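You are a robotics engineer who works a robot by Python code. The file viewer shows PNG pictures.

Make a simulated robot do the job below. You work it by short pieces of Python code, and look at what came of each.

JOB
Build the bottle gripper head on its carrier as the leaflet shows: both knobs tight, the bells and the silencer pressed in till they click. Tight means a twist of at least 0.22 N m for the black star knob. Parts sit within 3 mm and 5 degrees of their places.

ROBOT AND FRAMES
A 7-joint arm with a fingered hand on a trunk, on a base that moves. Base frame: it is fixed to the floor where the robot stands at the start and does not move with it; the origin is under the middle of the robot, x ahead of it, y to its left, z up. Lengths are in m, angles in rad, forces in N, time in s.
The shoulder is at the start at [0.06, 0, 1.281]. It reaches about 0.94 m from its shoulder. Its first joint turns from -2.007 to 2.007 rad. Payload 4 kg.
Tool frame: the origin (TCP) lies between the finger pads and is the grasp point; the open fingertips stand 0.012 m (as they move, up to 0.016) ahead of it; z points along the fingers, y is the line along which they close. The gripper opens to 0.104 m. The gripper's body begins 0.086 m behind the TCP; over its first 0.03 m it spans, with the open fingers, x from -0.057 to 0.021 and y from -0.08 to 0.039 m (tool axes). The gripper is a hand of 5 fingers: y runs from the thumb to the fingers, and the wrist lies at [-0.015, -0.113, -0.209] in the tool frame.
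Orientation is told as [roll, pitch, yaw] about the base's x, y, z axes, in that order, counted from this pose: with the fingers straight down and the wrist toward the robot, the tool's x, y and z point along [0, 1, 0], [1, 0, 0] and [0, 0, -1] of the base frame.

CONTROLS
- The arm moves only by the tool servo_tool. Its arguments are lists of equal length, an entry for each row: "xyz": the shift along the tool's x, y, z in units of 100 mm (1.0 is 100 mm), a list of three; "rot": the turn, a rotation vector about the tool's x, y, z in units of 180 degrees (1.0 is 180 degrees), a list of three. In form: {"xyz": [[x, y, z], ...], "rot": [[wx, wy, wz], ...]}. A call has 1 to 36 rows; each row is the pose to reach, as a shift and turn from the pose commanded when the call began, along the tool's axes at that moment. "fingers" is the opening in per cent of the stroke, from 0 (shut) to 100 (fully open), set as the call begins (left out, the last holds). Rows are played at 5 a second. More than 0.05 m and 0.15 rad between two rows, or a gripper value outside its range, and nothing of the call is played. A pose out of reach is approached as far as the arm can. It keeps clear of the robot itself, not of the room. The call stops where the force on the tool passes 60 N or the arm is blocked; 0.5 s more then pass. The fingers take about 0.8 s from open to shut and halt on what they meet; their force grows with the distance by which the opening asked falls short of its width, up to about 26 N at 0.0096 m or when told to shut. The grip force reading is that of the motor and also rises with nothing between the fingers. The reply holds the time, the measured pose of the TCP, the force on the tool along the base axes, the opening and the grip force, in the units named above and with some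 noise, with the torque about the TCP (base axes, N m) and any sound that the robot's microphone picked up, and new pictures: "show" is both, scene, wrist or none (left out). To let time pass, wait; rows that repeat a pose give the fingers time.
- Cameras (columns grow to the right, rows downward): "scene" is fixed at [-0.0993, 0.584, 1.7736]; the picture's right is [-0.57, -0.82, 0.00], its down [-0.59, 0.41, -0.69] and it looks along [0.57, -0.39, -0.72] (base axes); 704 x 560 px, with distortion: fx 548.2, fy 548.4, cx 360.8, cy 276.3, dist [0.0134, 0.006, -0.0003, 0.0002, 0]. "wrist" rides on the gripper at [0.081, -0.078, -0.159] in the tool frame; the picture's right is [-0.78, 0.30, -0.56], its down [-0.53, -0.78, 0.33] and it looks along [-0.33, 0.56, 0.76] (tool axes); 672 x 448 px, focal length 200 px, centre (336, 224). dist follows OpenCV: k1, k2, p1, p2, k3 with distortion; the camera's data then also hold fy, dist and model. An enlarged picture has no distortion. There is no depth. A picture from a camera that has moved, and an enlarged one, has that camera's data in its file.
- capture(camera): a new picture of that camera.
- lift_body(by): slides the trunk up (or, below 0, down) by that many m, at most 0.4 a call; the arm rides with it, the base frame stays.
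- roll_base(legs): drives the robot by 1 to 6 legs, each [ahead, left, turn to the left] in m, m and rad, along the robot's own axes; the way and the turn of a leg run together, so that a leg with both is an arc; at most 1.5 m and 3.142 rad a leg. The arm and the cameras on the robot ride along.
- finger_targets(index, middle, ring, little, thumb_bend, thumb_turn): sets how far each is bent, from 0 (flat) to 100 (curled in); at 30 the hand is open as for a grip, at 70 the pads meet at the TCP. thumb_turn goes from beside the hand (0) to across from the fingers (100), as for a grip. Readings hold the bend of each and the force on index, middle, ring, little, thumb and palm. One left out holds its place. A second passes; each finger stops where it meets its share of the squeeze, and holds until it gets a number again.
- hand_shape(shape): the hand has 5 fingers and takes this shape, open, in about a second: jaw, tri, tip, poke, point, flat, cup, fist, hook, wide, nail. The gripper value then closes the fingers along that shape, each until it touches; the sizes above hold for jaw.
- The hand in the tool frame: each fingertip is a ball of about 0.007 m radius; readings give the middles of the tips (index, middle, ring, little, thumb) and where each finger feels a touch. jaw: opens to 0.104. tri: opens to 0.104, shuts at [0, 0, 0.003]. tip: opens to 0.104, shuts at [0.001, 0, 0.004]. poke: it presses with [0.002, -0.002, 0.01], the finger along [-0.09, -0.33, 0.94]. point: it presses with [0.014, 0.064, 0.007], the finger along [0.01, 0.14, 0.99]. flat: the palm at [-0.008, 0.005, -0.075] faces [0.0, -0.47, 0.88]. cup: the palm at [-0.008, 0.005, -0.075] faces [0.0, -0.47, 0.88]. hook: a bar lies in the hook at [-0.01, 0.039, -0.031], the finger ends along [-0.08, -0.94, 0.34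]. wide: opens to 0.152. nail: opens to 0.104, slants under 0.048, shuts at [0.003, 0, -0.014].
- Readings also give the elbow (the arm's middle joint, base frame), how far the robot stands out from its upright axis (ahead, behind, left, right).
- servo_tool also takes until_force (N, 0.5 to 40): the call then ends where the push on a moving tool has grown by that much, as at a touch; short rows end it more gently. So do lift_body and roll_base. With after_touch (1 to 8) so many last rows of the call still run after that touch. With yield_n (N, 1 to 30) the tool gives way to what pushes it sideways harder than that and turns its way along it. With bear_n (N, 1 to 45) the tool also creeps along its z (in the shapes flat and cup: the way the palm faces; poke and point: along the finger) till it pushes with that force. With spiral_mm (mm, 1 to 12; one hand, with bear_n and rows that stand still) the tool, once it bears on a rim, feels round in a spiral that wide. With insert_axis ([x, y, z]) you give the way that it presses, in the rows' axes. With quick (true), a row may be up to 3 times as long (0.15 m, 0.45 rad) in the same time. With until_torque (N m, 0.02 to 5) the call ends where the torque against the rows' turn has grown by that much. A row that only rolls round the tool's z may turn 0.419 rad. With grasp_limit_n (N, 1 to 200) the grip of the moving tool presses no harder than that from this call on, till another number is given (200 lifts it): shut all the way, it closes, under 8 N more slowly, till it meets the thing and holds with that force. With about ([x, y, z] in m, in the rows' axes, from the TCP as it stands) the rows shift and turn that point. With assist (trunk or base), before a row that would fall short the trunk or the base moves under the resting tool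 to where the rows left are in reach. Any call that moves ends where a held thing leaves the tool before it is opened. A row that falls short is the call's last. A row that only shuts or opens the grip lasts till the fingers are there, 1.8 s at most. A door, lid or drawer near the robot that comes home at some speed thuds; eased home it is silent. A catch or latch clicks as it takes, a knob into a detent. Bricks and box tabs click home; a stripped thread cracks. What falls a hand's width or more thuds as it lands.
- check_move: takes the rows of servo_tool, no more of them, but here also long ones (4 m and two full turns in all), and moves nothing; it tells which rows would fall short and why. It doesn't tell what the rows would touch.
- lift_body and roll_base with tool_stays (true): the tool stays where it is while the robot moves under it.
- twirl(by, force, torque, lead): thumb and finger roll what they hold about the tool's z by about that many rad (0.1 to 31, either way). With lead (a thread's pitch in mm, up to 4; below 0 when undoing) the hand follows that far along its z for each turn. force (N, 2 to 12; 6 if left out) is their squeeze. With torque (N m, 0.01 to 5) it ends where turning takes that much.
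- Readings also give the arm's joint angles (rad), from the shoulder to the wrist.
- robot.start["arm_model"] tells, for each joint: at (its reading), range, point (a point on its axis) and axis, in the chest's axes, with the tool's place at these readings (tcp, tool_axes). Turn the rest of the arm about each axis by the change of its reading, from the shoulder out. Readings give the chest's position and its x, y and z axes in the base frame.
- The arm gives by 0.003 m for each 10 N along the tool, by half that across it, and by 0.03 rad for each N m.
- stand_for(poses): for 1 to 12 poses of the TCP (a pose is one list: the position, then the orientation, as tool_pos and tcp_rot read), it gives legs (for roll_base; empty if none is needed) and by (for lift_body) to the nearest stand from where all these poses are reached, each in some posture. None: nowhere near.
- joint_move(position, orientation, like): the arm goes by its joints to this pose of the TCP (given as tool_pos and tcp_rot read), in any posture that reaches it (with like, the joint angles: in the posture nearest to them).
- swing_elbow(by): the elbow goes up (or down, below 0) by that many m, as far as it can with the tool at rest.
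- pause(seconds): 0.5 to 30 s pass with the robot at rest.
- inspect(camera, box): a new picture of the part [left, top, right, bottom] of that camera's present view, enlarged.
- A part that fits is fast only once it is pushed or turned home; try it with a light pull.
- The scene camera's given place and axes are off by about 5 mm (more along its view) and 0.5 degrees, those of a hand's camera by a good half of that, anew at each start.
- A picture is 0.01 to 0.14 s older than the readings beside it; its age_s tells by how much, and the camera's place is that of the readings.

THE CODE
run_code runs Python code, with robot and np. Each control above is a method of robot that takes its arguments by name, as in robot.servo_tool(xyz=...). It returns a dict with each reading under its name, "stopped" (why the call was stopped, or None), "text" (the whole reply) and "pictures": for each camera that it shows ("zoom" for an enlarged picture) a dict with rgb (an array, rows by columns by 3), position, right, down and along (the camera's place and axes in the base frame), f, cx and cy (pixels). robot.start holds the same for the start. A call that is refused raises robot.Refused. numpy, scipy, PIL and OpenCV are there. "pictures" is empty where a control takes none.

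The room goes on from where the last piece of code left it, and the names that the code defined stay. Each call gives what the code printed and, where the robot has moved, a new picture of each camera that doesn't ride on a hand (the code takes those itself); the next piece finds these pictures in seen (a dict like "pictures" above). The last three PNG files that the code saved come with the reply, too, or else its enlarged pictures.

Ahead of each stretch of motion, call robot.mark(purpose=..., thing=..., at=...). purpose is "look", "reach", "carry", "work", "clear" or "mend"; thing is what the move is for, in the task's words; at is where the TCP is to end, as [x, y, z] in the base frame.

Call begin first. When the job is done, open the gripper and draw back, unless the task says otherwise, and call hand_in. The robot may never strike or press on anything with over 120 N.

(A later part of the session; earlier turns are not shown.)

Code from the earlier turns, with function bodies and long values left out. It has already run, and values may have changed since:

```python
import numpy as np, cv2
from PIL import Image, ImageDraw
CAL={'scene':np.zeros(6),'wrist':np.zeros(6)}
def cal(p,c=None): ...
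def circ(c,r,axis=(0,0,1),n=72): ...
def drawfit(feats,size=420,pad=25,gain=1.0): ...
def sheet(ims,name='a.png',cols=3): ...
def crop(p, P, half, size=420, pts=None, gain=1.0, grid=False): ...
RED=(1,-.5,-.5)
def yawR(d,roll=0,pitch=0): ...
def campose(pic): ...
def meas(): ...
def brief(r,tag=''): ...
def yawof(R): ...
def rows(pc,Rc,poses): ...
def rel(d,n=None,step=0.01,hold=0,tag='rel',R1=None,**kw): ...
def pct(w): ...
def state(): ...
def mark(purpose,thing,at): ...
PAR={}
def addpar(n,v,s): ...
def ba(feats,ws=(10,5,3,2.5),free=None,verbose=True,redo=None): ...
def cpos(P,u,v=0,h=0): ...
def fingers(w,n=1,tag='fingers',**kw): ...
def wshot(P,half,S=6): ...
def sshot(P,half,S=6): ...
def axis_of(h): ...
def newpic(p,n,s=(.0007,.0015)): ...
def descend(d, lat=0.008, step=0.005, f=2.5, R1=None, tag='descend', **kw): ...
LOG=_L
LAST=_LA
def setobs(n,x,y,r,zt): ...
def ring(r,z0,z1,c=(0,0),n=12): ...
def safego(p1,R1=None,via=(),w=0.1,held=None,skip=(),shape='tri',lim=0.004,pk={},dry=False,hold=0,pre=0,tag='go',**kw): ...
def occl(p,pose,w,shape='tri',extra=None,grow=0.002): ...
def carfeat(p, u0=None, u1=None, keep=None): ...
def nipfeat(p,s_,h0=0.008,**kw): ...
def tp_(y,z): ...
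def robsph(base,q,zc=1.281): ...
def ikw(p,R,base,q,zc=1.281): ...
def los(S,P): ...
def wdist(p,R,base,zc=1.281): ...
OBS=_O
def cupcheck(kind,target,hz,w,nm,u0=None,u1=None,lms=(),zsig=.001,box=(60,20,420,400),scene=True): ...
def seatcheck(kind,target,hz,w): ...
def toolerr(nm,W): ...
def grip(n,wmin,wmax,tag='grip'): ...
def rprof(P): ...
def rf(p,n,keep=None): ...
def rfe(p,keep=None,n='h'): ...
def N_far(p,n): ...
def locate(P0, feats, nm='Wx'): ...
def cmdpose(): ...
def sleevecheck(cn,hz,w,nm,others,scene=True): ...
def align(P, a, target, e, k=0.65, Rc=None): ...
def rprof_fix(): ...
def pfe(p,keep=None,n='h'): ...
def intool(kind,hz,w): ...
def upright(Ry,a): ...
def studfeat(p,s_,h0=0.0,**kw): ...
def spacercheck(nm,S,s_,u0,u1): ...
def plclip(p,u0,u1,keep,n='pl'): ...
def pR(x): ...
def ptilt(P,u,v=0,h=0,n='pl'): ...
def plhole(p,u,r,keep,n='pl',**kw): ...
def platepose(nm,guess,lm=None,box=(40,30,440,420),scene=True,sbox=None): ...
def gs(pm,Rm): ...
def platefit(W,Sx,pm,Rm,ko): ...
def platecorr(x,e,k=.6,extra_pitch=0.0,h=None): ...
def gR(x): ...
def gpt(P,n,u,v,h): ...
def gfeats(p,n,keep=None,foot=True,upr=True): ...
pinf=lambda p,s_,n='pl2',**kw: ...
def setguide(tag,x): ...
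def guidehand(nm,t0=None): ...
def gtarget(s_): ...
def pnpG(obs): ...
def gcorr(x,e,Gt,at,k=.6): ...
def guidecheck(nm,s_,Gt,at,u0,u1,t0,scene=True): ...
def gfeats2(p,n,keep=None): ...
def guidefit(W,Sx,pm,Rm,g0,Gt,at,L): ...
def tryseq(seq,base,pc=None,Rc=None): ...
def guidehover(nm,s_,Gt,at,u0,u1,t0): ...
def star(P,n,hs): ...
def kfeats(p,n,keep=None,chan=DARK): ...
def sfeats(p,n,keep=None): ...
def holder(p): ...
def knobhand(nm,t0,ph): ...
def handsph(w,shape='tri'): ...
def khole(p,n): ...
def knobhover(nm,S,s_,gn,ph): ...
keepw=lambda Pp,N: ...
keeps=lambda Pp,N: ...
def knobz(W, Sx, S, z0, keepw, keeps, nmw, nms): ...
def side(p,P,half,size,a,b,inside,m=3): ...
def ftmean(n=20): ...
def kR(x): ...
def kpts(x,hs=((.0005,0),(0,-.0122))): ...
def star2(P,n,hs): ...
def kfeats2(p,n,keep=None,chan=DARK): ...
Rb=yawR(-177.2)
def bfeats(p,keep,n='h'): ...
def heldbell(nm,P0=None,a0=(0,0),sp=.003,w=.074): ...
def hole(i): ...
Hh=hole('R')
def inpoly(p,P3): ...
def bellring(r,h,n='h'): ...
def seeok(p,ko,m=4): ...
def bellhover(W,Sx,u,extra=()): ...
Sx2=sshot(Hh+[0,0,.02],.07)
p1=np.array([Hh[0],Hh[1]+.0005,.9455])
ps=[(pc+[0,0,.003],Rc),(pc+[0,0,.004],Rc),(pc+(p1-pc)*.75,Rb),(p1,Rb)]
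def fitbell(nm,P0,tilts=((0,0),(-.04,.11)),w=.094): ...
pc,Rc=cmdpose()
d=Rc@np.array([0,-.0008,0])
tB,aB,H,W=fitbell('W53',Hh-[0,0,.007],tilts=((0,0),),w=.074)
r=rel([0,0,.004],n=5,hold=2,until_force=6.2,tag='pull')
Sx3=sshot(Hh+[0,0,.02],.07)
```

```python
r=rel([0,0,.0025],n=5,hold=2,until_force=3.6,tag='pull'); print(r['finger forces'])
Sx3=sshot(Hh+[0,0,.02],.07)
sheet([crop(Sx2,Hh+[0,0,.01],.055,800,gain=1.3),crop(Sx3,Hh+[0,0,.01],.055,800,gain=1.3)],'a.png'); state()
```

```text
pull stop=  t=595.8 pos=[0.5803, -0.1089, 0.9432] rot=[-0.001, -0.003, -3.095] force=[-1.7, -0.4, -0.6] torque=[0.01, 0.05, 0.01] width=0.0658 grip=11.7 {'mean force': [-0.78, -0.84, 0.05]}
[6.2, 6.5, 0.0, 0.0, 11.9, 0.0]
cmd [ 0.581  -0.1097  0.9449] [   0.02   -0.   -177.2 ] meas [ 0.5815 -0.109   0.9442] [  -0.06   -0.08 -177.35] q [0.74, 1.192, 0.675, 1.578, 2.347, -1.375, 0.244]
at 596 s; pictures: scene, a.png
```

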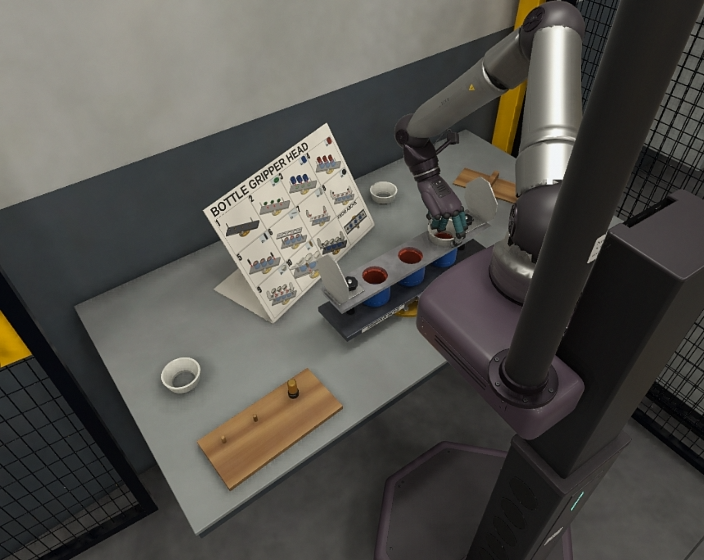

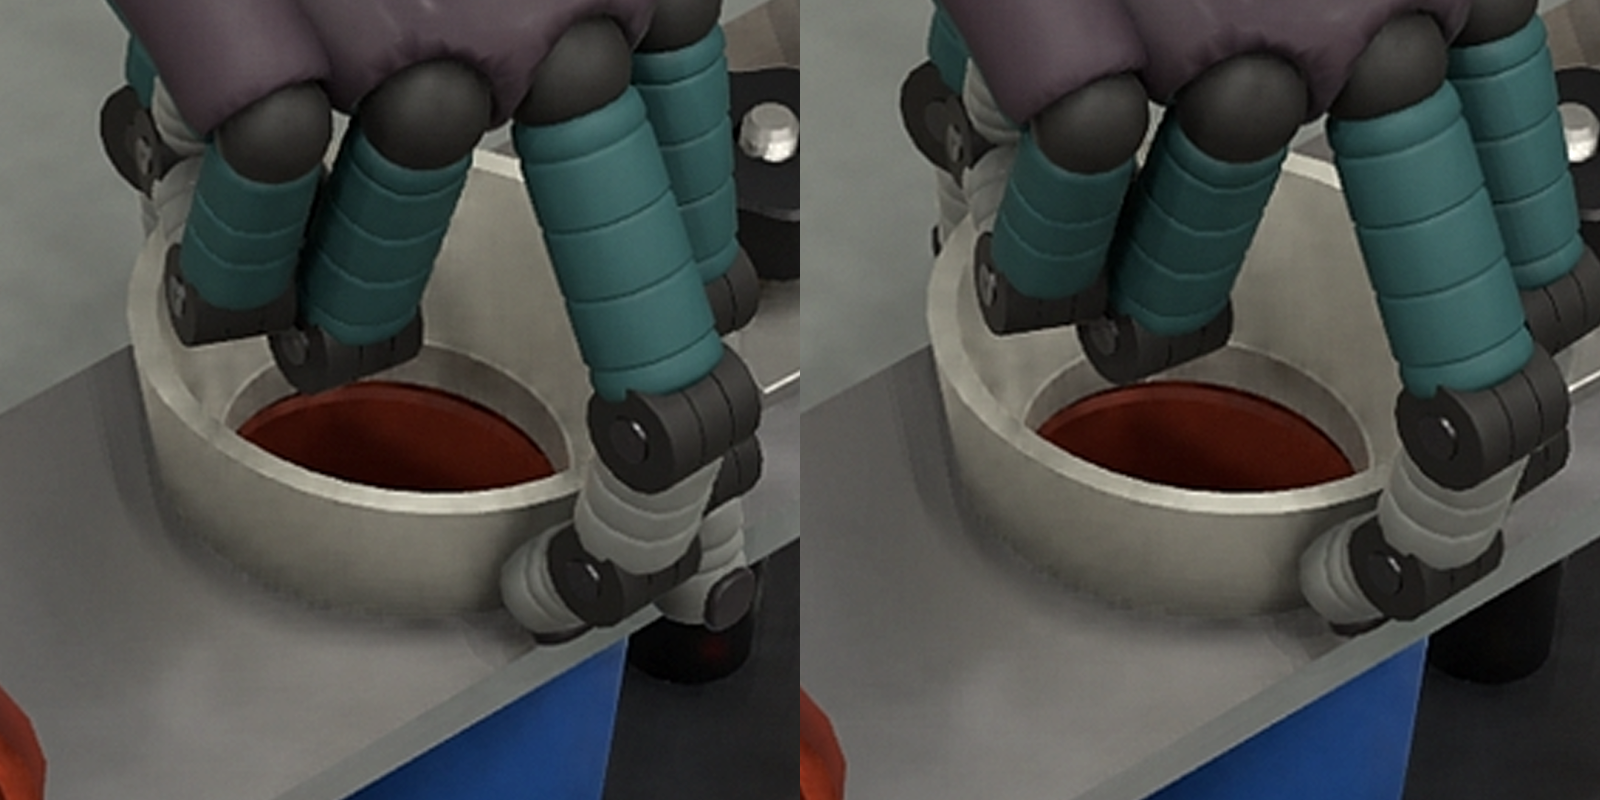

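```python
r=rel([0,0,.0018],n=4,hold=2,until_force=2.0,tag='pull'); print(r['finger forces'])
Sx3=sshot(Hh+[0,0,.02],.07)
sheet([crop(Sx2,Hh+[0,0,.01],.055,800,gain=1.3),crop(Sx3,Hh+[0,0,.01],.055,800,gain=1.3)],'a.png'); state()
```

```text
pull stop= stopped in row 2: the force on the tool changed by as much as was asked; the commanded pos t=596.8 pos=[0.5804, -0.1089, 0.943] rot=[-0.001, -0.003, -3.095] force=[-0.7, -1.1, 0.0] torque=[0.02, 0.08, -0.03] width=0.0658 grip=11.5 
[5.8, 6.1, 0.0, 0.0, 11.4, 0.1]
cmd [ 0.581  -0.1097  0.9429] [   0.02   -0.   -177.2 ] meas [ 0.5816 -0.1089  0.9441] [  -0.05   -0.09 -177.36] q [0.74, 1.192, 0.675, 1.576, 2.347, -1.377, 0.244]
at 597 s; pictures: scene, a.png
```

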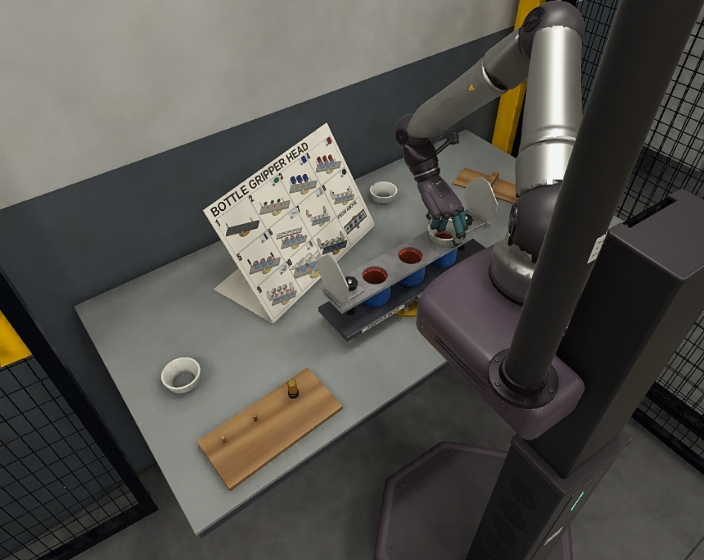

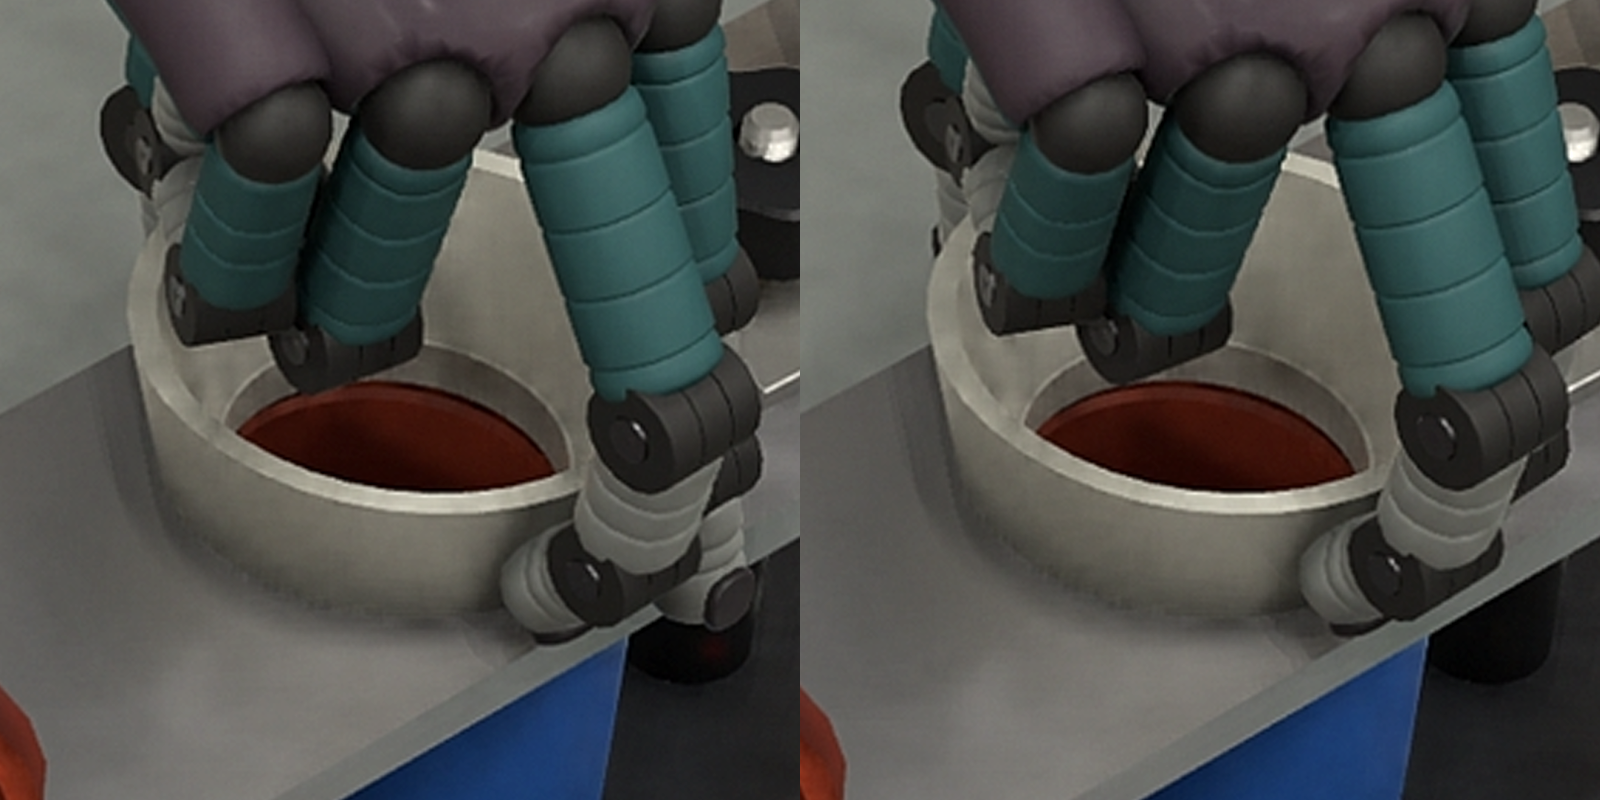

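```python
setobs('bR',Hh[0],Hh[1],.039,.953)
pc,Rc=cmdpose(); Wb=np.array([*PAR['w3'],PAR['zt'][0]]); Rb=yawR(-15)
ph=Wb+[0,0,.056]-Rb@np.array([0,.0005,0])
via=[pc+[0,0,.05],pc+[.01,.005,.09],[.72,-.13,1.05],[.86,-.18,1.02],[ph[0],ph[1],.96]]
sk=('bR','w3')+tuple('pl%d'%i for i in range(10))
ps=safego(ph,Rb,via=via,w=.098,skip=sk,pk=dict(turn=162.2,rs=(.1,.75)),dry=True,lim=.01)
print(np.array([[*p,yawof(R)] for p,R in ps]).round(3))
```

```text
27 rows; clearance {} | every row is in reach
[[   0.581   -0.11     0.952 -177.199]
 [   0.582   -0.109    0.978 -177.199]
 [   0.586   -0.107    1.012 -172.85 ]
 [   0.602   -0.108    1.028 -164.875]
 [   0.621   -0.111    1.035 -156.9  ]
 [   0.637   -0.114    1.039 -148.924]
 [   0.653   -0.117    1.041 -140.949]
 [   0.668   -0.12     1.043 -132.974]
 [   0.682   -0.123    1.044 -124.999]
 [   0.696   -0.126    1.044 -117.023]
 [   0.71    -0.13     1.044 -109.048]
 [   0.723   -0.134    1.044 -101.073]
 [   0.736   -0.137    1.043  -93.098]
 [   0.749   -0.141    1.042  -85.123]
 [   0.762   -0.145    1.04   -77.147]
 [   0.775   -0.15     1.038  -69.172]
 [   0.789   -0.155    1.035  -61.197]
 [   0.803   -0.16     1.032  -53.222]
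 [   0.817   -0.164    1.028  -45.246]
 [   0.833   -0.169    1.023  -37.271]
 [   0.85    -0.174    1.015  -29.296]
 [   0.869   -0.179    1.004  -21.321]
 [   0.89    -0.181    0.98   -15.   ]
 [   0.902   -0.181    0.936  -15.   ]
 [   0.906   -0.181    0.893  -15.   ]
 [   0.907   -0.181    0.867  -15.   ]
 [   0.907   -0.181    0.858  -15.   ]]
at 597 s; pictures: scene
```

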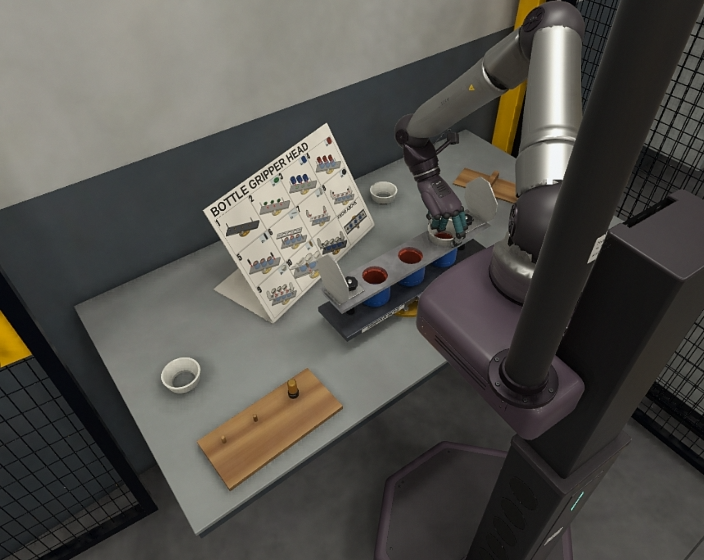

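```python
mark('clear','bell',pc)
r=fingers(.098,n=2,tag='open'); assert r['gripper_width']>.09 and 'heard' not in r
mark('reach','bell',Wb+[0,0,.024])
safego(ph,Rb,via=via,w=.098,skip=sk,pk=dict(turn=162.2,rs=(.1,.75)),lim=.01)
def locbell(Wb,nm):
    pm,Rm=state(); W=newpic(wshot(Wb+[0,0,.02],.075),nm); ko=occl(W,(pm,Rm),.098,'tri',grow=0)
    addpar('h',[*Wb,0,0],[.01,.01,.0006,.002,.002]); H=bfeats(W,ko)
    ba(H[:1],ws=(20,12,8,4),free=['h'],verbose=False); ba(H,ws=(6,4,3),free=['h'])
    t=Rm.T@(PAR['h'][:3]-pm); pc,Rc=LOG[-1][3:5]; print('in tool',t,'by cmd',Rc.T@(Wb-pc)); return t,H
t,H=locbell(Wb,'W54'); Sx3=sshot(Hh+[0,0,.02],.07)
sheet(drawfit(H,800,60,1.3)+[crop(Sx3,Hh+[0,0,.01],.055,800,gain=1.3)],'a.png')
```

```text
open stop=  t=599.2 pos=[0.5807, -0.1093, 0.9405] rot=[-0.001, -0.001, -3.095] force=[0.1, 0.7, 0.2] torque=[-0.02, 0.0, 0.0] width=0.0947 grip=0.0 {'mean force': [-0.24, -0.07, -0.33]}
   tips [[0.009, 0.0563, 0.0032], [-0.0092, 0.0557, 0.0045], [-0.0244, -0.0071, -0.0555], [-0.0363, -0.0096, -0.0619], [0.0009, -0.0576, 0.0025]] [0.1, 0.0, 0.1, 0.0, 0.1, 0.0]
27 rows; clearance {} | every row is in reach
go stop=  t=605.0 pos=[0.9054, -0.1795, 0.8568] rot=[0.0, 0.004, -0.264] force=[-0.2, -0.3, -0.5] torque=[0.02, -0.02, 0.0] width=0.0948 grip=0.0 
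   elbow [0.5016, -0.187, 1.265] q [0.684, 1.609, 0.813, 0.902, 1.539, -0.405, -2.377]
cmd [ 0.907  -0.1812  0.8574] [ -0.01   0.   -15.  ] meas [ 0.905  -0.1782  0.8577] [ -0.12   0.09 -15.14] q [0.684, 1.609, 0.813, 0.902, 1.539, -0.405, -2.377]
h [ 0.9071 -0.1819  0.802  -0.0009  0.0039] +- [0.04 0.05 0.1  0.94 0.96]
W54/out 262/288:0.30; W54/in 243/263:0.25; W54/bot 79/79:0.14; W54/top 45/50:0.29
in tool [-0.0028  0.0031  0.0557] by cmd [0.     0.0004 0.0556]
at 605 s; pictures: scene, a.png
```

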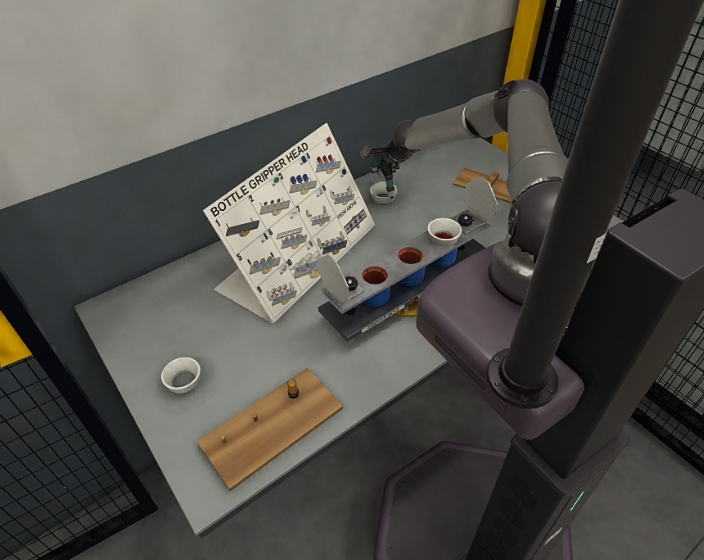

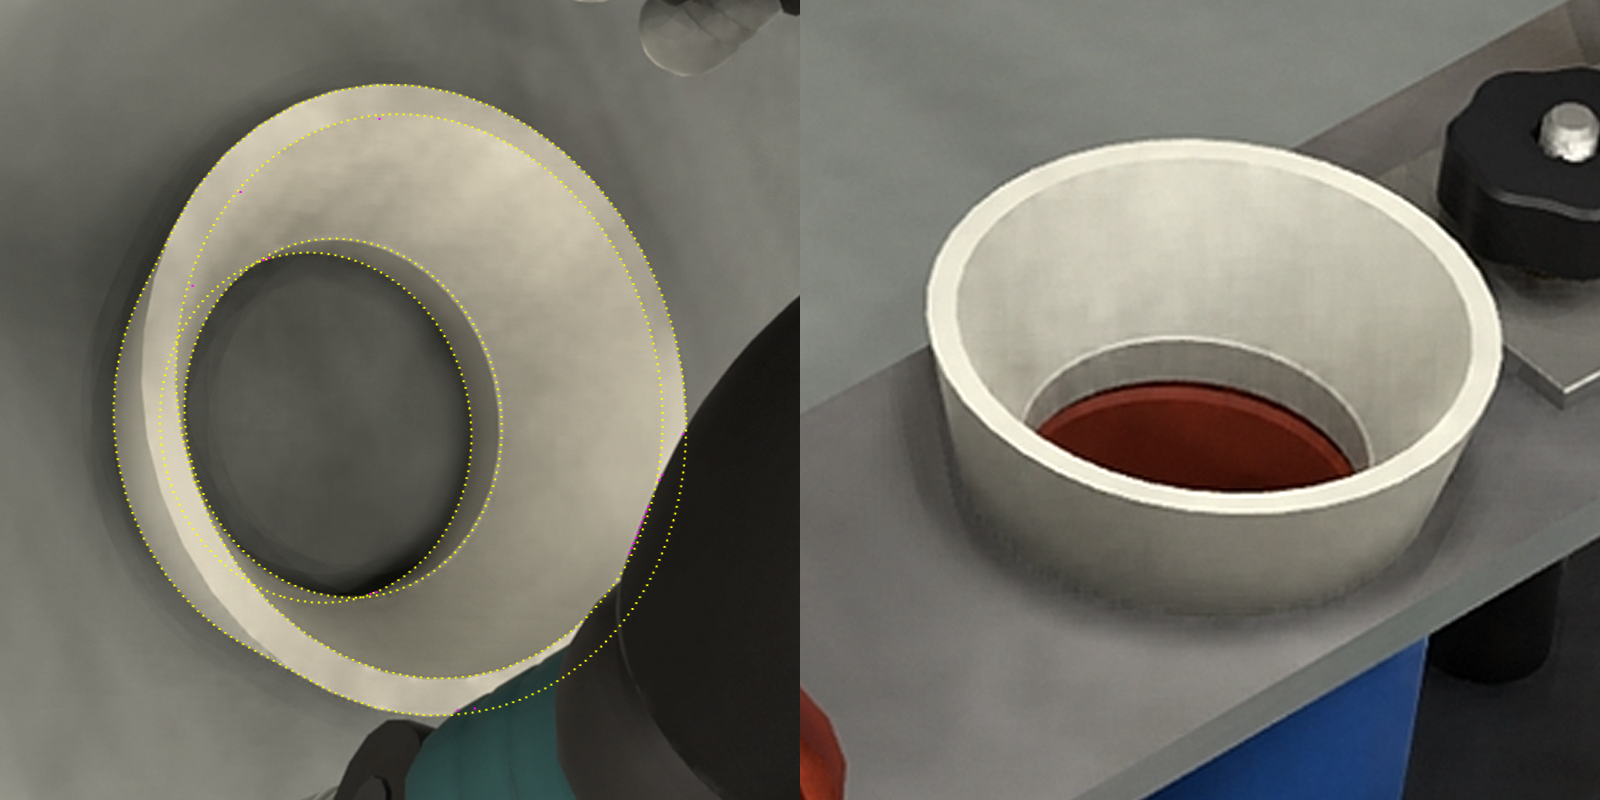

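```python
def pickbell(t,Wb,nm,k=.6):
    pc,Rc=LOG[-1][3:5]; tc=Rc.T@(PAR['h'][:3]-pc); tt=k*t+(1-k)*tc
    d=Rc@np.array([tt[0]-.0002,tt[1]-.0006,0]); d[2]=-(tt[2]-.0238)
    r=descend(d,step=.009,f=4,fingers=pct(.093)); assert not r['stopped']
    t2,a2,H,W=fitbell(nm,Wb,tilts=((0,0),)); pc,Rc=LOG[-1][3:5]
    d=np.zeros(3)
    if abs(t2[0]-.0002)>.0008 or abs(t2[2]-.0235)>.001: d=Rc@np.array([t2[0]-.0002,0,t2[2]-.0235])
    r=rel(d,n=1,hold=4,fingers=0,grasp_limit_n=12,tag='grip'); print(d,r['fingertips'],r['finger forces'],r['touch'])
    if r['finger forces'][4]<5: r=fingers(0,n=2)
    t2,a2,H,W=fitbell(nm+'b',Wb,tilts=((0,0),),w=.074); sheet(drawfit(H,800,150,1.3),'a.png'); return t2,a2
tB,aB=pickbell(t,Wb,'W55')
```

```text
descend stop=  t=606.8 pos=[0.9065, -0.1823, 0.8265] rot=[0.0, 0.004, -0.264] force=[0.4, 0.1, 0.3] torque=[0.03, 0.0, -0.01] width=0.0915 grip=0.1 
cmd [ 0.9077 -0.1835  0.8259] [  0.02  -0.01 -15.  ] meas [ 0.9068 -0.182   0.8264] [ -0.03   0.08 -15.19] q [0.661, 1.691, 0.822, 0.806, 1.56, -0.382, -2.44]
h [ 0.9073 -0.1817  0.8021 -0.0017  0.0044] +- [0.04 0.05 0.09 0.92 0.92]
W55/out 227/256:0.31; W55/in 221/249:0.29; W55/bot 88/88:0.15; W55/top 49/52:0.28
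in tool [0.0005 0.0004 0.0244] [ 0.0033 -0.0041 -1.    ]
grip stop=  t=609.2 pos=[0.9067, -0.1824, 0.8264] rot=[0.0, 0.004, -0.264] force=[-0.2, -0.4, 0.4] torque=[0.01, 0.02, 0.0] width=0.0645 grip=12.1 {'mean force': [0.03, -0.16, -0.12]}
[0. 0. 0.] [[0.009, 0.0406, 0.0042], [-0.0092, 0.041, 0.004], [-0.0249, -0.0061, -0.0644], [-0.0353, -0.0069, -0.0684], [-0.0002, -0.0402, 0.0028]] [6.8, 5.8, 0.0, 0.0, 12.1, 0.0] [[0.0075, 0.0371, 0.0009], [-0.0082, 0.0363, 0.0034], None, None, [0.0012, -0.0364, -0.0022]]
cmd [ 0.9076 -0.1836  0.8259] [  0.01  -0.   -15.  ] meas [ 0.9069 -0.1821  0.8264] [ -0.05   0.03 -15.18] q [0.661, 1.691, 0.822, 0.805, 1.559, -0.38, -2.438]
h [ 0.9089 -0.182   0.8029  0.0047  0.0073] +- [0.04 0.06 0.09 0.93 0.89]
W55b/out 202/230:0.29; W55b/in 175/209:0.31; W55b/bot 87/87:0.16; W55b/top 51/55:0.34
in tool [0.0007 0.0019 0.0235] [ 0.0074  0.0021 -1.    ]
at 609 s; pictures: scene, a.png
```

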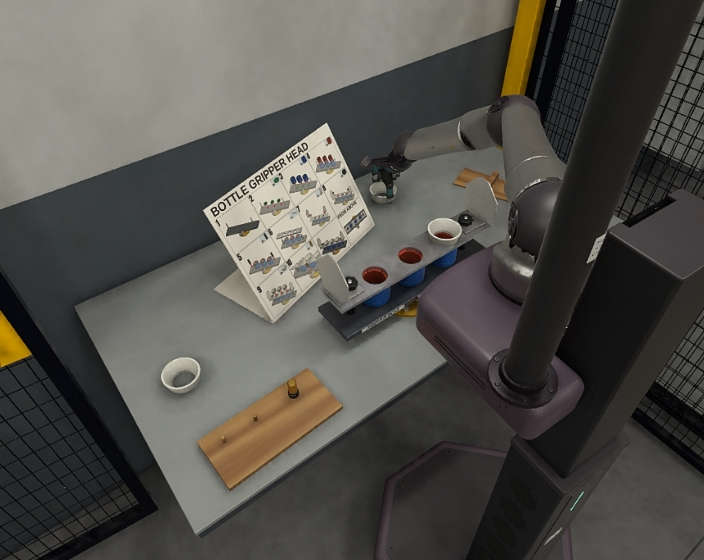

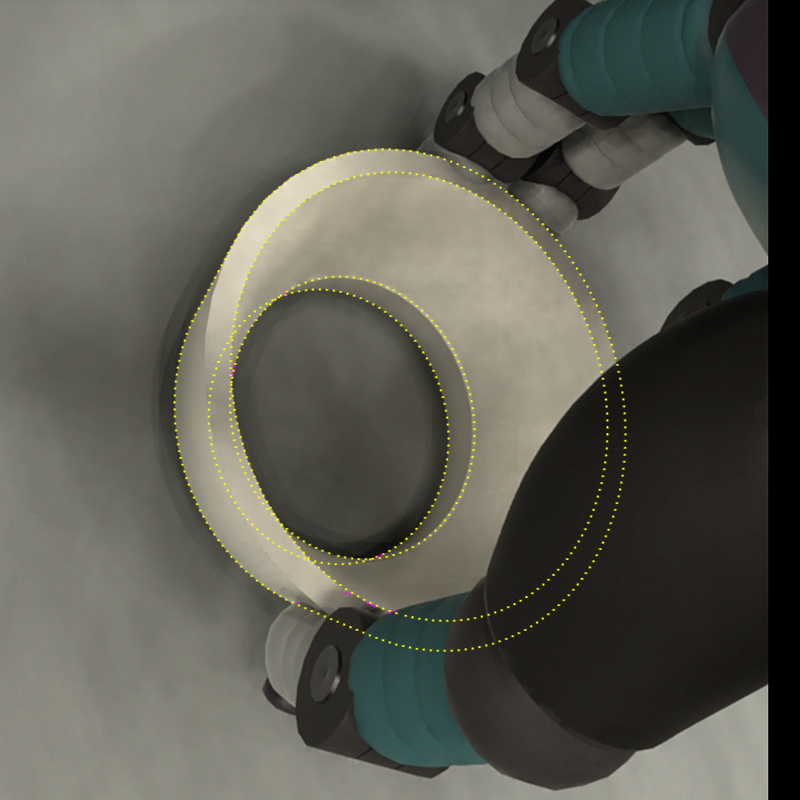

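```python
OBS.pop('w3',None); HB=np.vstack([ring(.039,-.009,-.001,n=18),ring(.034,.008,.017,n=16),ring(.028,.016,.025,n=14)])
Hh=hole('M'); R1=upright(yawR(2.8),aB); p1=Hh+[0,0,.006]-R1@tB; pc,Rc=cmdpose()
via=[pc+[0,0,.07],[.84,-.18,.99],[.69,-.07,1.03],[p1[0]+.005,p1[1],1.02]]
mark('carry','bell',Hh+[0,0,.016])
safego(p1,R1,via=via,w=.078,held=HB,skip=tuple('pl%d'%i for i in range(10)),pk=dict(acc=.013,rs=(.1,.8)),lim=.008)
r=LAST['r']; print(r['fingertips'],r['finger forces'],r['touch'])
tB,aB,H,W=heldbell('W56'); pm,Rm=meas()
Sx=sshot(Hh+[0,0,.02],.07)
sheet([crop(W,Hh+[0,0,.02],.09,800,gain=1.2),crop(Sx,Hh+[0,0,.02],.065,800,gain=1.3)],'a.png')
```

```text
16 rows; clearance {} | every row is in reach
go stop=  t=612.9 pos=[0.5743, -0.0093, 0.9583] rot=[0.005, 0.001, 0.05] force=[0.3, 0.0, -0.4] torque=[0.02, 0.01, 0.02] width=0.0641 grip=12.0 
   elbow [0.3235, -0.2901, 1.3567] q [1.299, 1.342, 0.979, 2.374, 0.494, -0.806, -1.593]
[[0.009, 0.0406, 0.0042], [-0.0091, 0.0409, 0.0042], [-0.0249, -0.004, -0.0659], [-0.037, -0.0066, -0.0709], [-0.0002, -0.0402, 0.0028]] [6.5, 5.6, 0.0, 0.1, 11.6, 0.1] [[0.0087, 0.0371, 0.0011], [-0.0073, 0.0363, 0.0027], None, None, [0.0014, -0.0357, -0.0022]]
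cmd [ 0.5732 -0.0093  0.9581] [ 0.43 -0.12  2.8 ] meas [ 0.572  -0.0087  0.9583] [0.25 0.05 2.72] q [1.299, 1.342, 0.979, 2.374, 0.494, -0.806, -1.593]
h [ 0.5738 -0.0079  0.9348  0.0037  0.0041] +- [0.05 0.04 0.09 0.89 0.94]
W56/out 195/230:0.33; W56/in 178/206:0.34; W56/bot 90/90:0.17; W56/top 48/52:0.30
in tool [0.0006 0.0019 0.0235] [ 0.0083  0.003  -1.    ]
at 613 s; pictures: scene, a.png
```

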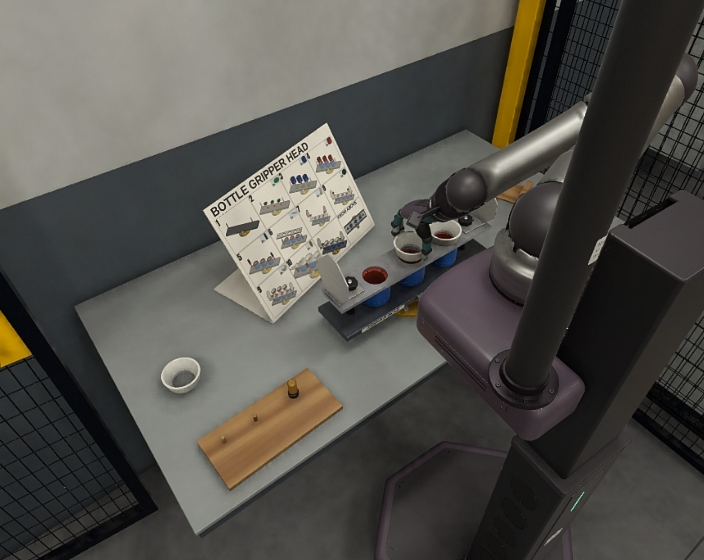

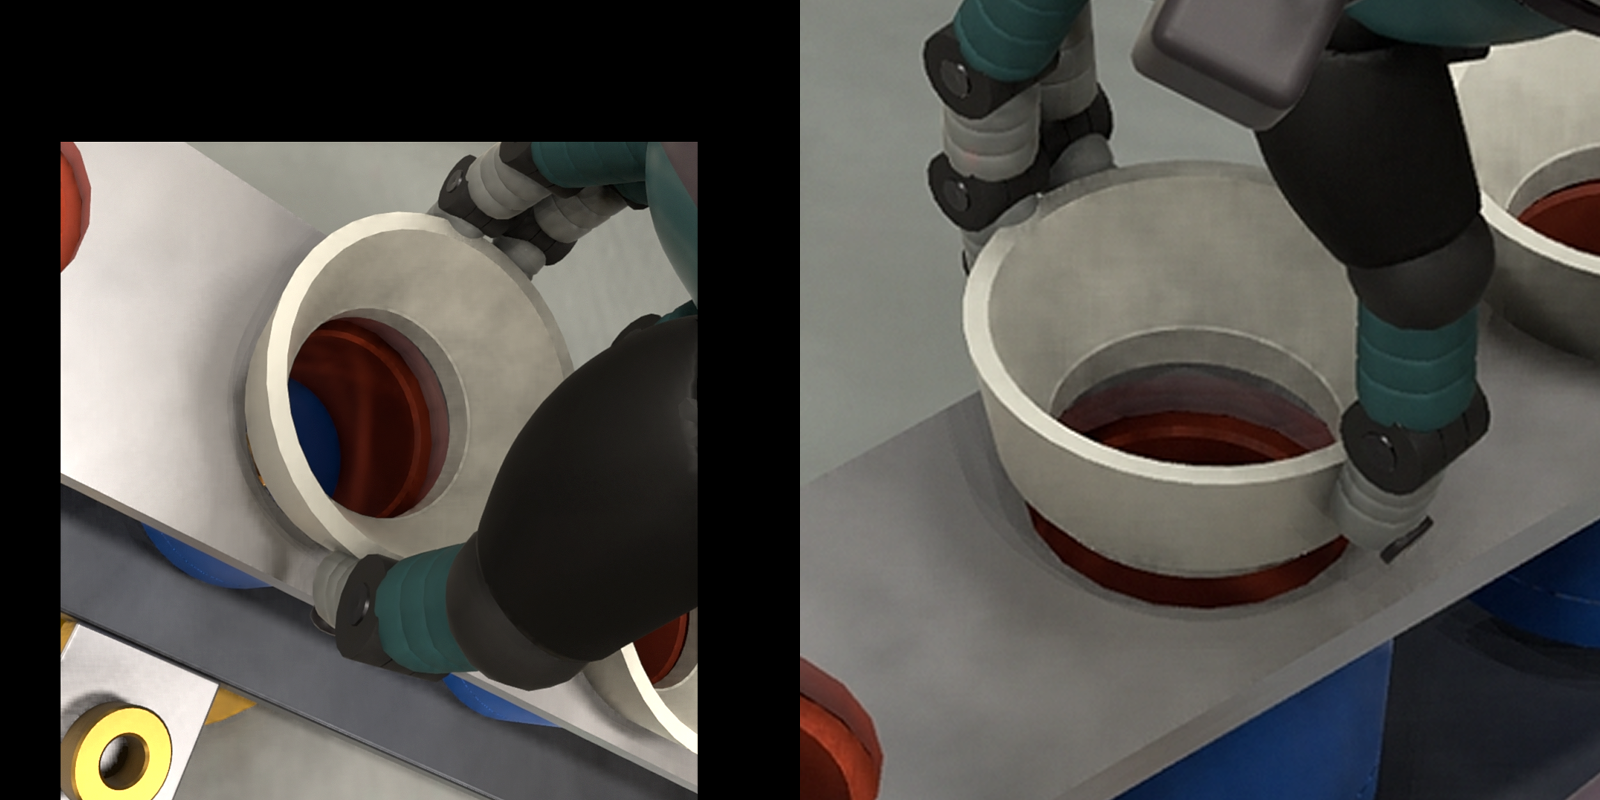

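```python
Sx=newpic(Sx,'S56',s=(.0005,.0003))
SO=cpos(PAR,0,PAR['do'][2],PAR['do'][1]); WS=wshot(SO,.03); WS['id']='W56'
x,e=bellhover(W,Sx,0,extra=[lambda p,k:plhole(p,PAR['dpl'][4],PAR['dpl'][3],k,'pl2'),lambda p,k:plclip(p,-.02,.12,k,'pl2')])
Image.fromarray(crop(WS,SO,.025,700,pts=circ(SO,.0118))).save('b.png')
```

```text
h [ 0.5726 -0.0082  0.9386  0.0024  0.0037] +- [0.06 0.06 0.13 1.56 1.45]
W56 [ 0.0017 -0.0002 -0.0035 -0.0003  0.0013  0.0026] +- [0.3  0.27 0.09 1.16 1.32 0.63]
W56/out 196/230:0.33; W56/in 180/208:0.33; W56/bot 90/90:0.17; W56/top 48/52:0.31; W56/hole0.00 12/62:2.01; W56/hole0.10 51/388:0.57; W56/plo 51/109:0.26
wrist: bell-hole [-0.0025  0.0001  0.0097] tilt [0.0024 0.0037] lag [-0.0024  0.0003  0.0039]
h [ 0.5729 -0.0082  0.9373  0.0022  0.0013] +- [0.07 0.06 0.13 1.47 1.43]
W56 [ 0.0014 -0.0002 -0.0023 -0.0012  0.0006  0.0072] +- [0.28 0.27 0.1  1.18 1.22 0.63]
S56 [ 0.0002 -0.0001  0.0001  0.      0.      0.    ] +- [0.31 0.3  0.49 0.24 0.24 0.3 ]
W56/out 195/230:0.30; W56/in 176/208:0.34; W56/bot 90/90:0.18; W56/top 48/52:0.33; W56/hole0.00 7/42:1.87; W56/hole0.10 57/390:0.62; W56/plo 28/109:1.13; S56/hole0.00 73/93:0.39; S56/out 9/57:2.61
both: bell-hole [-0.0022  0.0002  0.0084] tilt [0.0022 0.0013] lag [-0.0022  0.0003  0.0026]
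at 613 s; pictures: a.png, b.png
```

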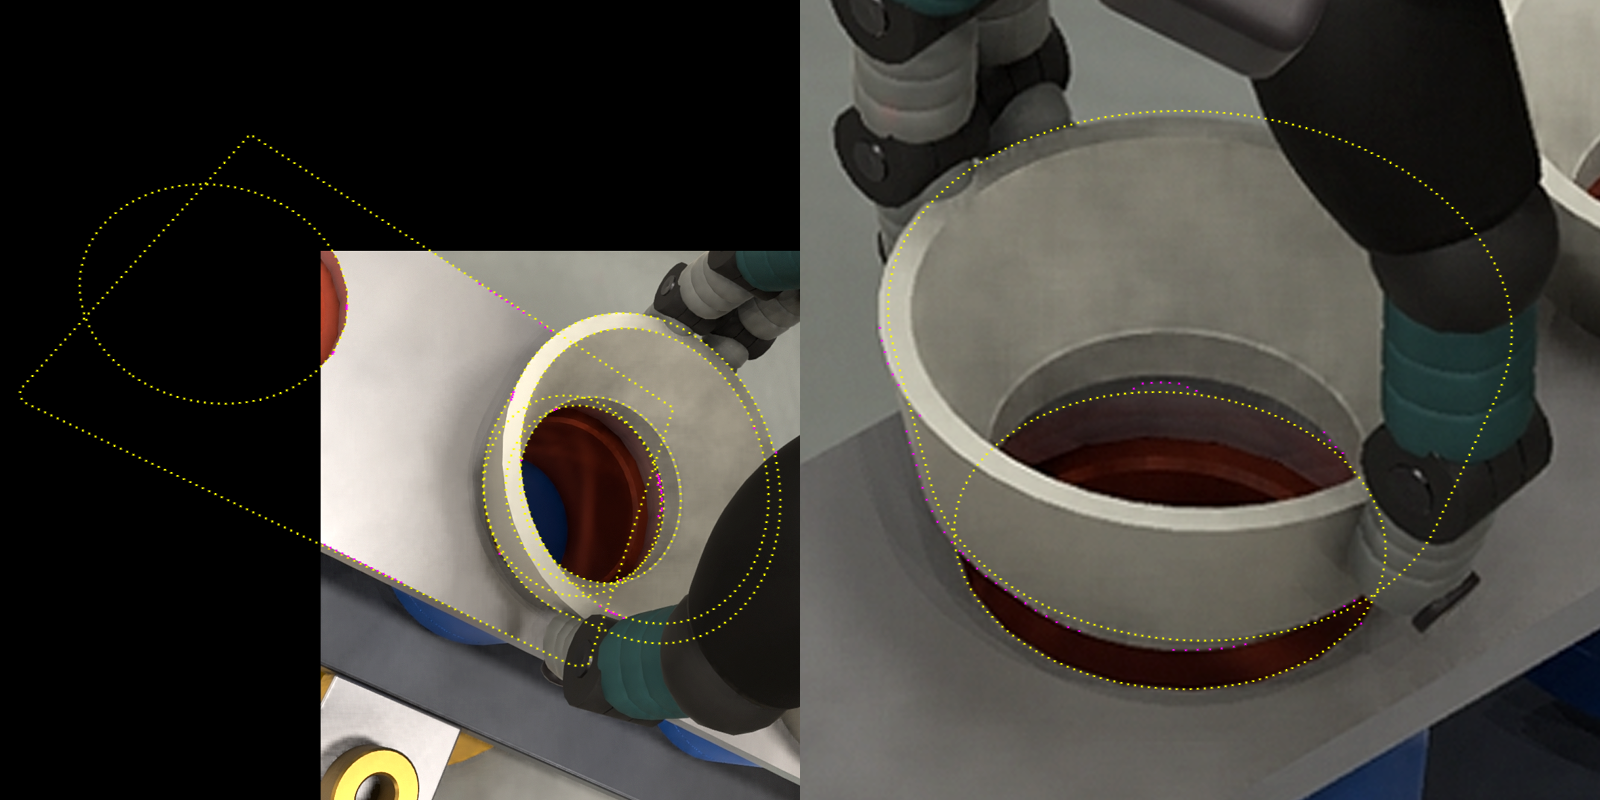

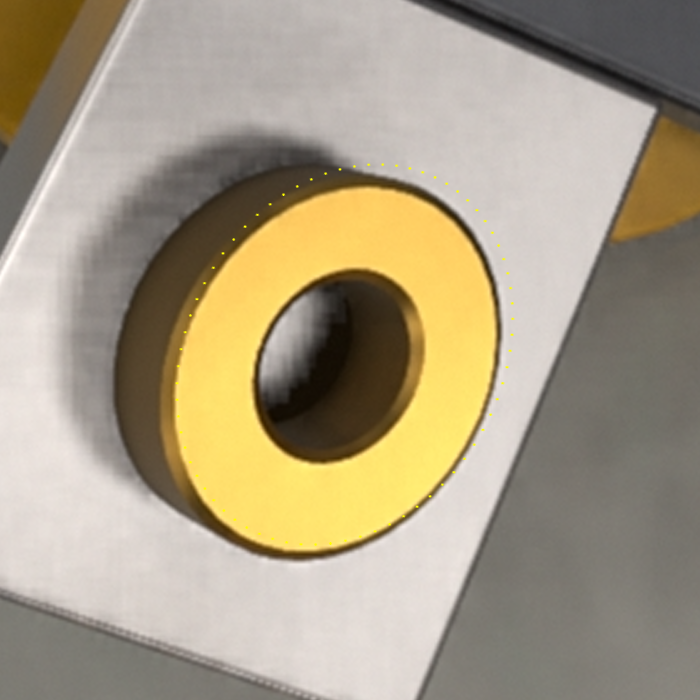

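```python
pm,Rm=meas()
W=newpic(wshot(Hh+[-.02,.04,0],.13),'W57',s=(.001,.002)); Sx=newpic(Sx,'S57',s=(.0005,.0003))
addpar('h',[*(pm+Rm@tB),0,0],[.003,.003,.003,.05,.05])
ko=occl(W,(pm,Rm),.078,'tri',grow=.002); ks=occl(Sx,(pm,Rm),.078,'tri',grow=.001)
L=[plhole(W,PAR['dpl'][4],PAR['dpl'][3],seeok(W,ko),'pl2'),plclip(W,0.0,.14,seeok(W,ko),'pl2')]
ba(L,ws=(12,8,5,3),free=['W57'])
addpar('h',[*(campose(cal(W,CAL['wrist']+PAR['W57']))[0]+Rm@tB),0,0],[.003,.003,.003,.05,.05])
H=bfeats(W,occl(W,(pm,Rm),.074,'tri',grow=0)); ba(H,ws=(12,8,5,3),free=['h']); print('wrist',PAR['h'][:3]-Hh)
LS=[plhole(Sx,0,PAR['dpl'][3],seeok(Sx,ks,2),'pl2')]; HS=bfeats(Sx,ks)[:2]
ba(H+L+LS+HS,ws=(8,5,3,3),free=['h','W57','S57']); x=PAR['h'].copy(); e=toolerr('W57',W); print('both: bell-hole',x[:3]-Hh,'tilt',x[3:],'lag',e)
sheet(drawfit(H+L+HS+LS,800,30,1.2),'a.png')
```

```text
W57 [ 0.0022  0.0002 -0.0036  0.0012  0.0011 -0.0012] +- [0.35 0.37 0.15 1.53 1.6  0.94]
W57/hole0.10 152/388:1.27; W57/plo 123/126:0.06
h [ 0.5726 -0.0087  0.9389  0.0025  0.0053] +- [0.05 0.05 0.09 0.9  0.94]
W57/out 191/206:0.32; W57/in 173/195:0.32; W57/bot 90/90:0.14; W57/top 47/52:0.27
wrist [-0.0025 -0.0003  0.0101]
h [ 0.5728 -0.0082  0.938  -0.0022  0.0065] +- [0.08 0.07 0.16 1.42 1.68]
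W57 [ 0.0009  0.0006 -0.0034  0.0037  0.0034  0.0017] +- [0.31 0.27 0.15 1.22 1.52 0.73]
S57 [ 0.001  -0.0004 -0.0001  0.0001  0.0004  0.0001] +- [0.3  0.3  0.49 0.24 0.24 0.3 ]
W57/out 190/206:0.32; W57/in 174/195:0.40; W57/bot 90/90:0.17; W57/top 47/52:0.30; W57/hole0.10 109/388:1.70; W57/plo 112/127:0.55; S57/hole0.00 18/96:2.04; S57/out 38/61:0.33; S57/in 48/51:0.14
both: bell-hole [-0.0024  0.0002  0.0091] tilt [-0.0022  0.0065] lag [-0.0025  0.0004  0.0035]
at 613 s; pictures: a.png
```

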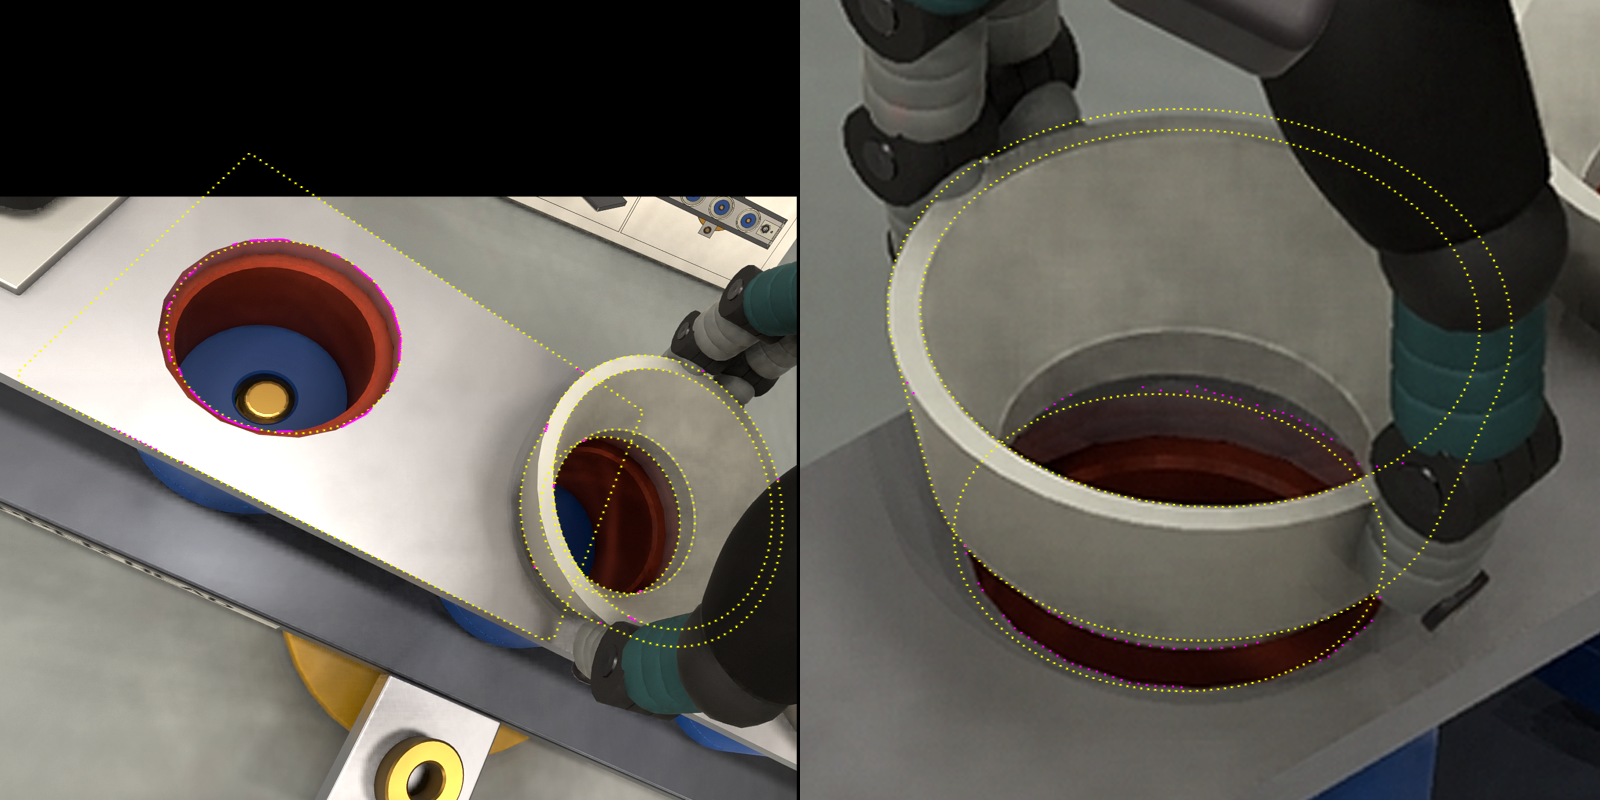

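```python
PAR['W57'][:]=0; PAR['S57'][:]=0
L=[plhole(W,PAR['dpl'][4],PAR['dpl'][3],seeok(W,ko),'pl2',chan=RED)]
ba(L,ws=(16,10,6,3),free=['W57'])
addpar('h',[*(campose(cal(W,CAL['wrist']+PAR['W57']))[0]+Rm@tB),0,0],[.003,.003,.003,.05,.05])
H=bfeats(W,occl(W,(pm,Rm),.074,'tri',grow=0)); ba(H,ws=(12,8,5,3),free=['h']); print('wrist',PAR['h'][:3]-Hh)
LS=[plhole(Sx,0,PAR['dpl'][3],seeok(Sx,ks,2),'pl2')]; HS=bfeats(Sx,ks)[:2]
ba(H+L+LS+HS,ws=(8,5,3,3),free=['h','W57','S57']); x=PAR['h'].copy(); e=toolerr('W57',W); print('both: bell-hole',x[:3]-Hh,'tilt',x[3:],'lag',e)
sheet(drawfit(H+L+HS+LS,800,30,1.2),'a.png')
```

```text
W57 [ 0.0005 -0.0006  0.0006  0.0007  0.0007  0.0004] +- [0.34 0.36 0.22 1.8  1.74 1.91]
W57/hole0.10 355/397:0.51
h [ 0.5749 -0.0082  0.9349  0.0025  0.0043] +- [0.05 0.04 0.09 0.89 0.94]
W57/out 192/233:0.33; W57/in 178/210:0.34; W57/bot 90/90:0.13; W57/top 48/52:0.25
wrist [-0.0002  0.0002  0.0061]
h [ 0.575  -0.0082  0.9353  0.0038  0.0052] +- [0.15 0.06 0.16 1.65 1.66]
W57 [ 0.0007 -0.0009  0.0004  0.0003  0.0005 -0.0017] +- [0.31 0.29 0.17 1.61 1.61 0.92]
S57 [-0.     -0.0001  0.0001  0.     -0.     -0.    ] +- [0.3  0.3  0.49 0.24 0.24 0.3 ]
W57/out 192/232:0.32; W57/in 177/210:0.33; W57/bot 90/90:0.13; W57/top 48/52:0.25; W57/hole0.10 340/397:0.46; S57/hole0.00 67/89:0.19; S57/out 40/61:0.40; S57/in 47/51:0.09
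both: bell-hole [-0.0002  0.0002  0.0065] tilt [0.0038 0.0052] lag [-0.      0.0003  0.0006]
at 613 s; pictures: a.png
```

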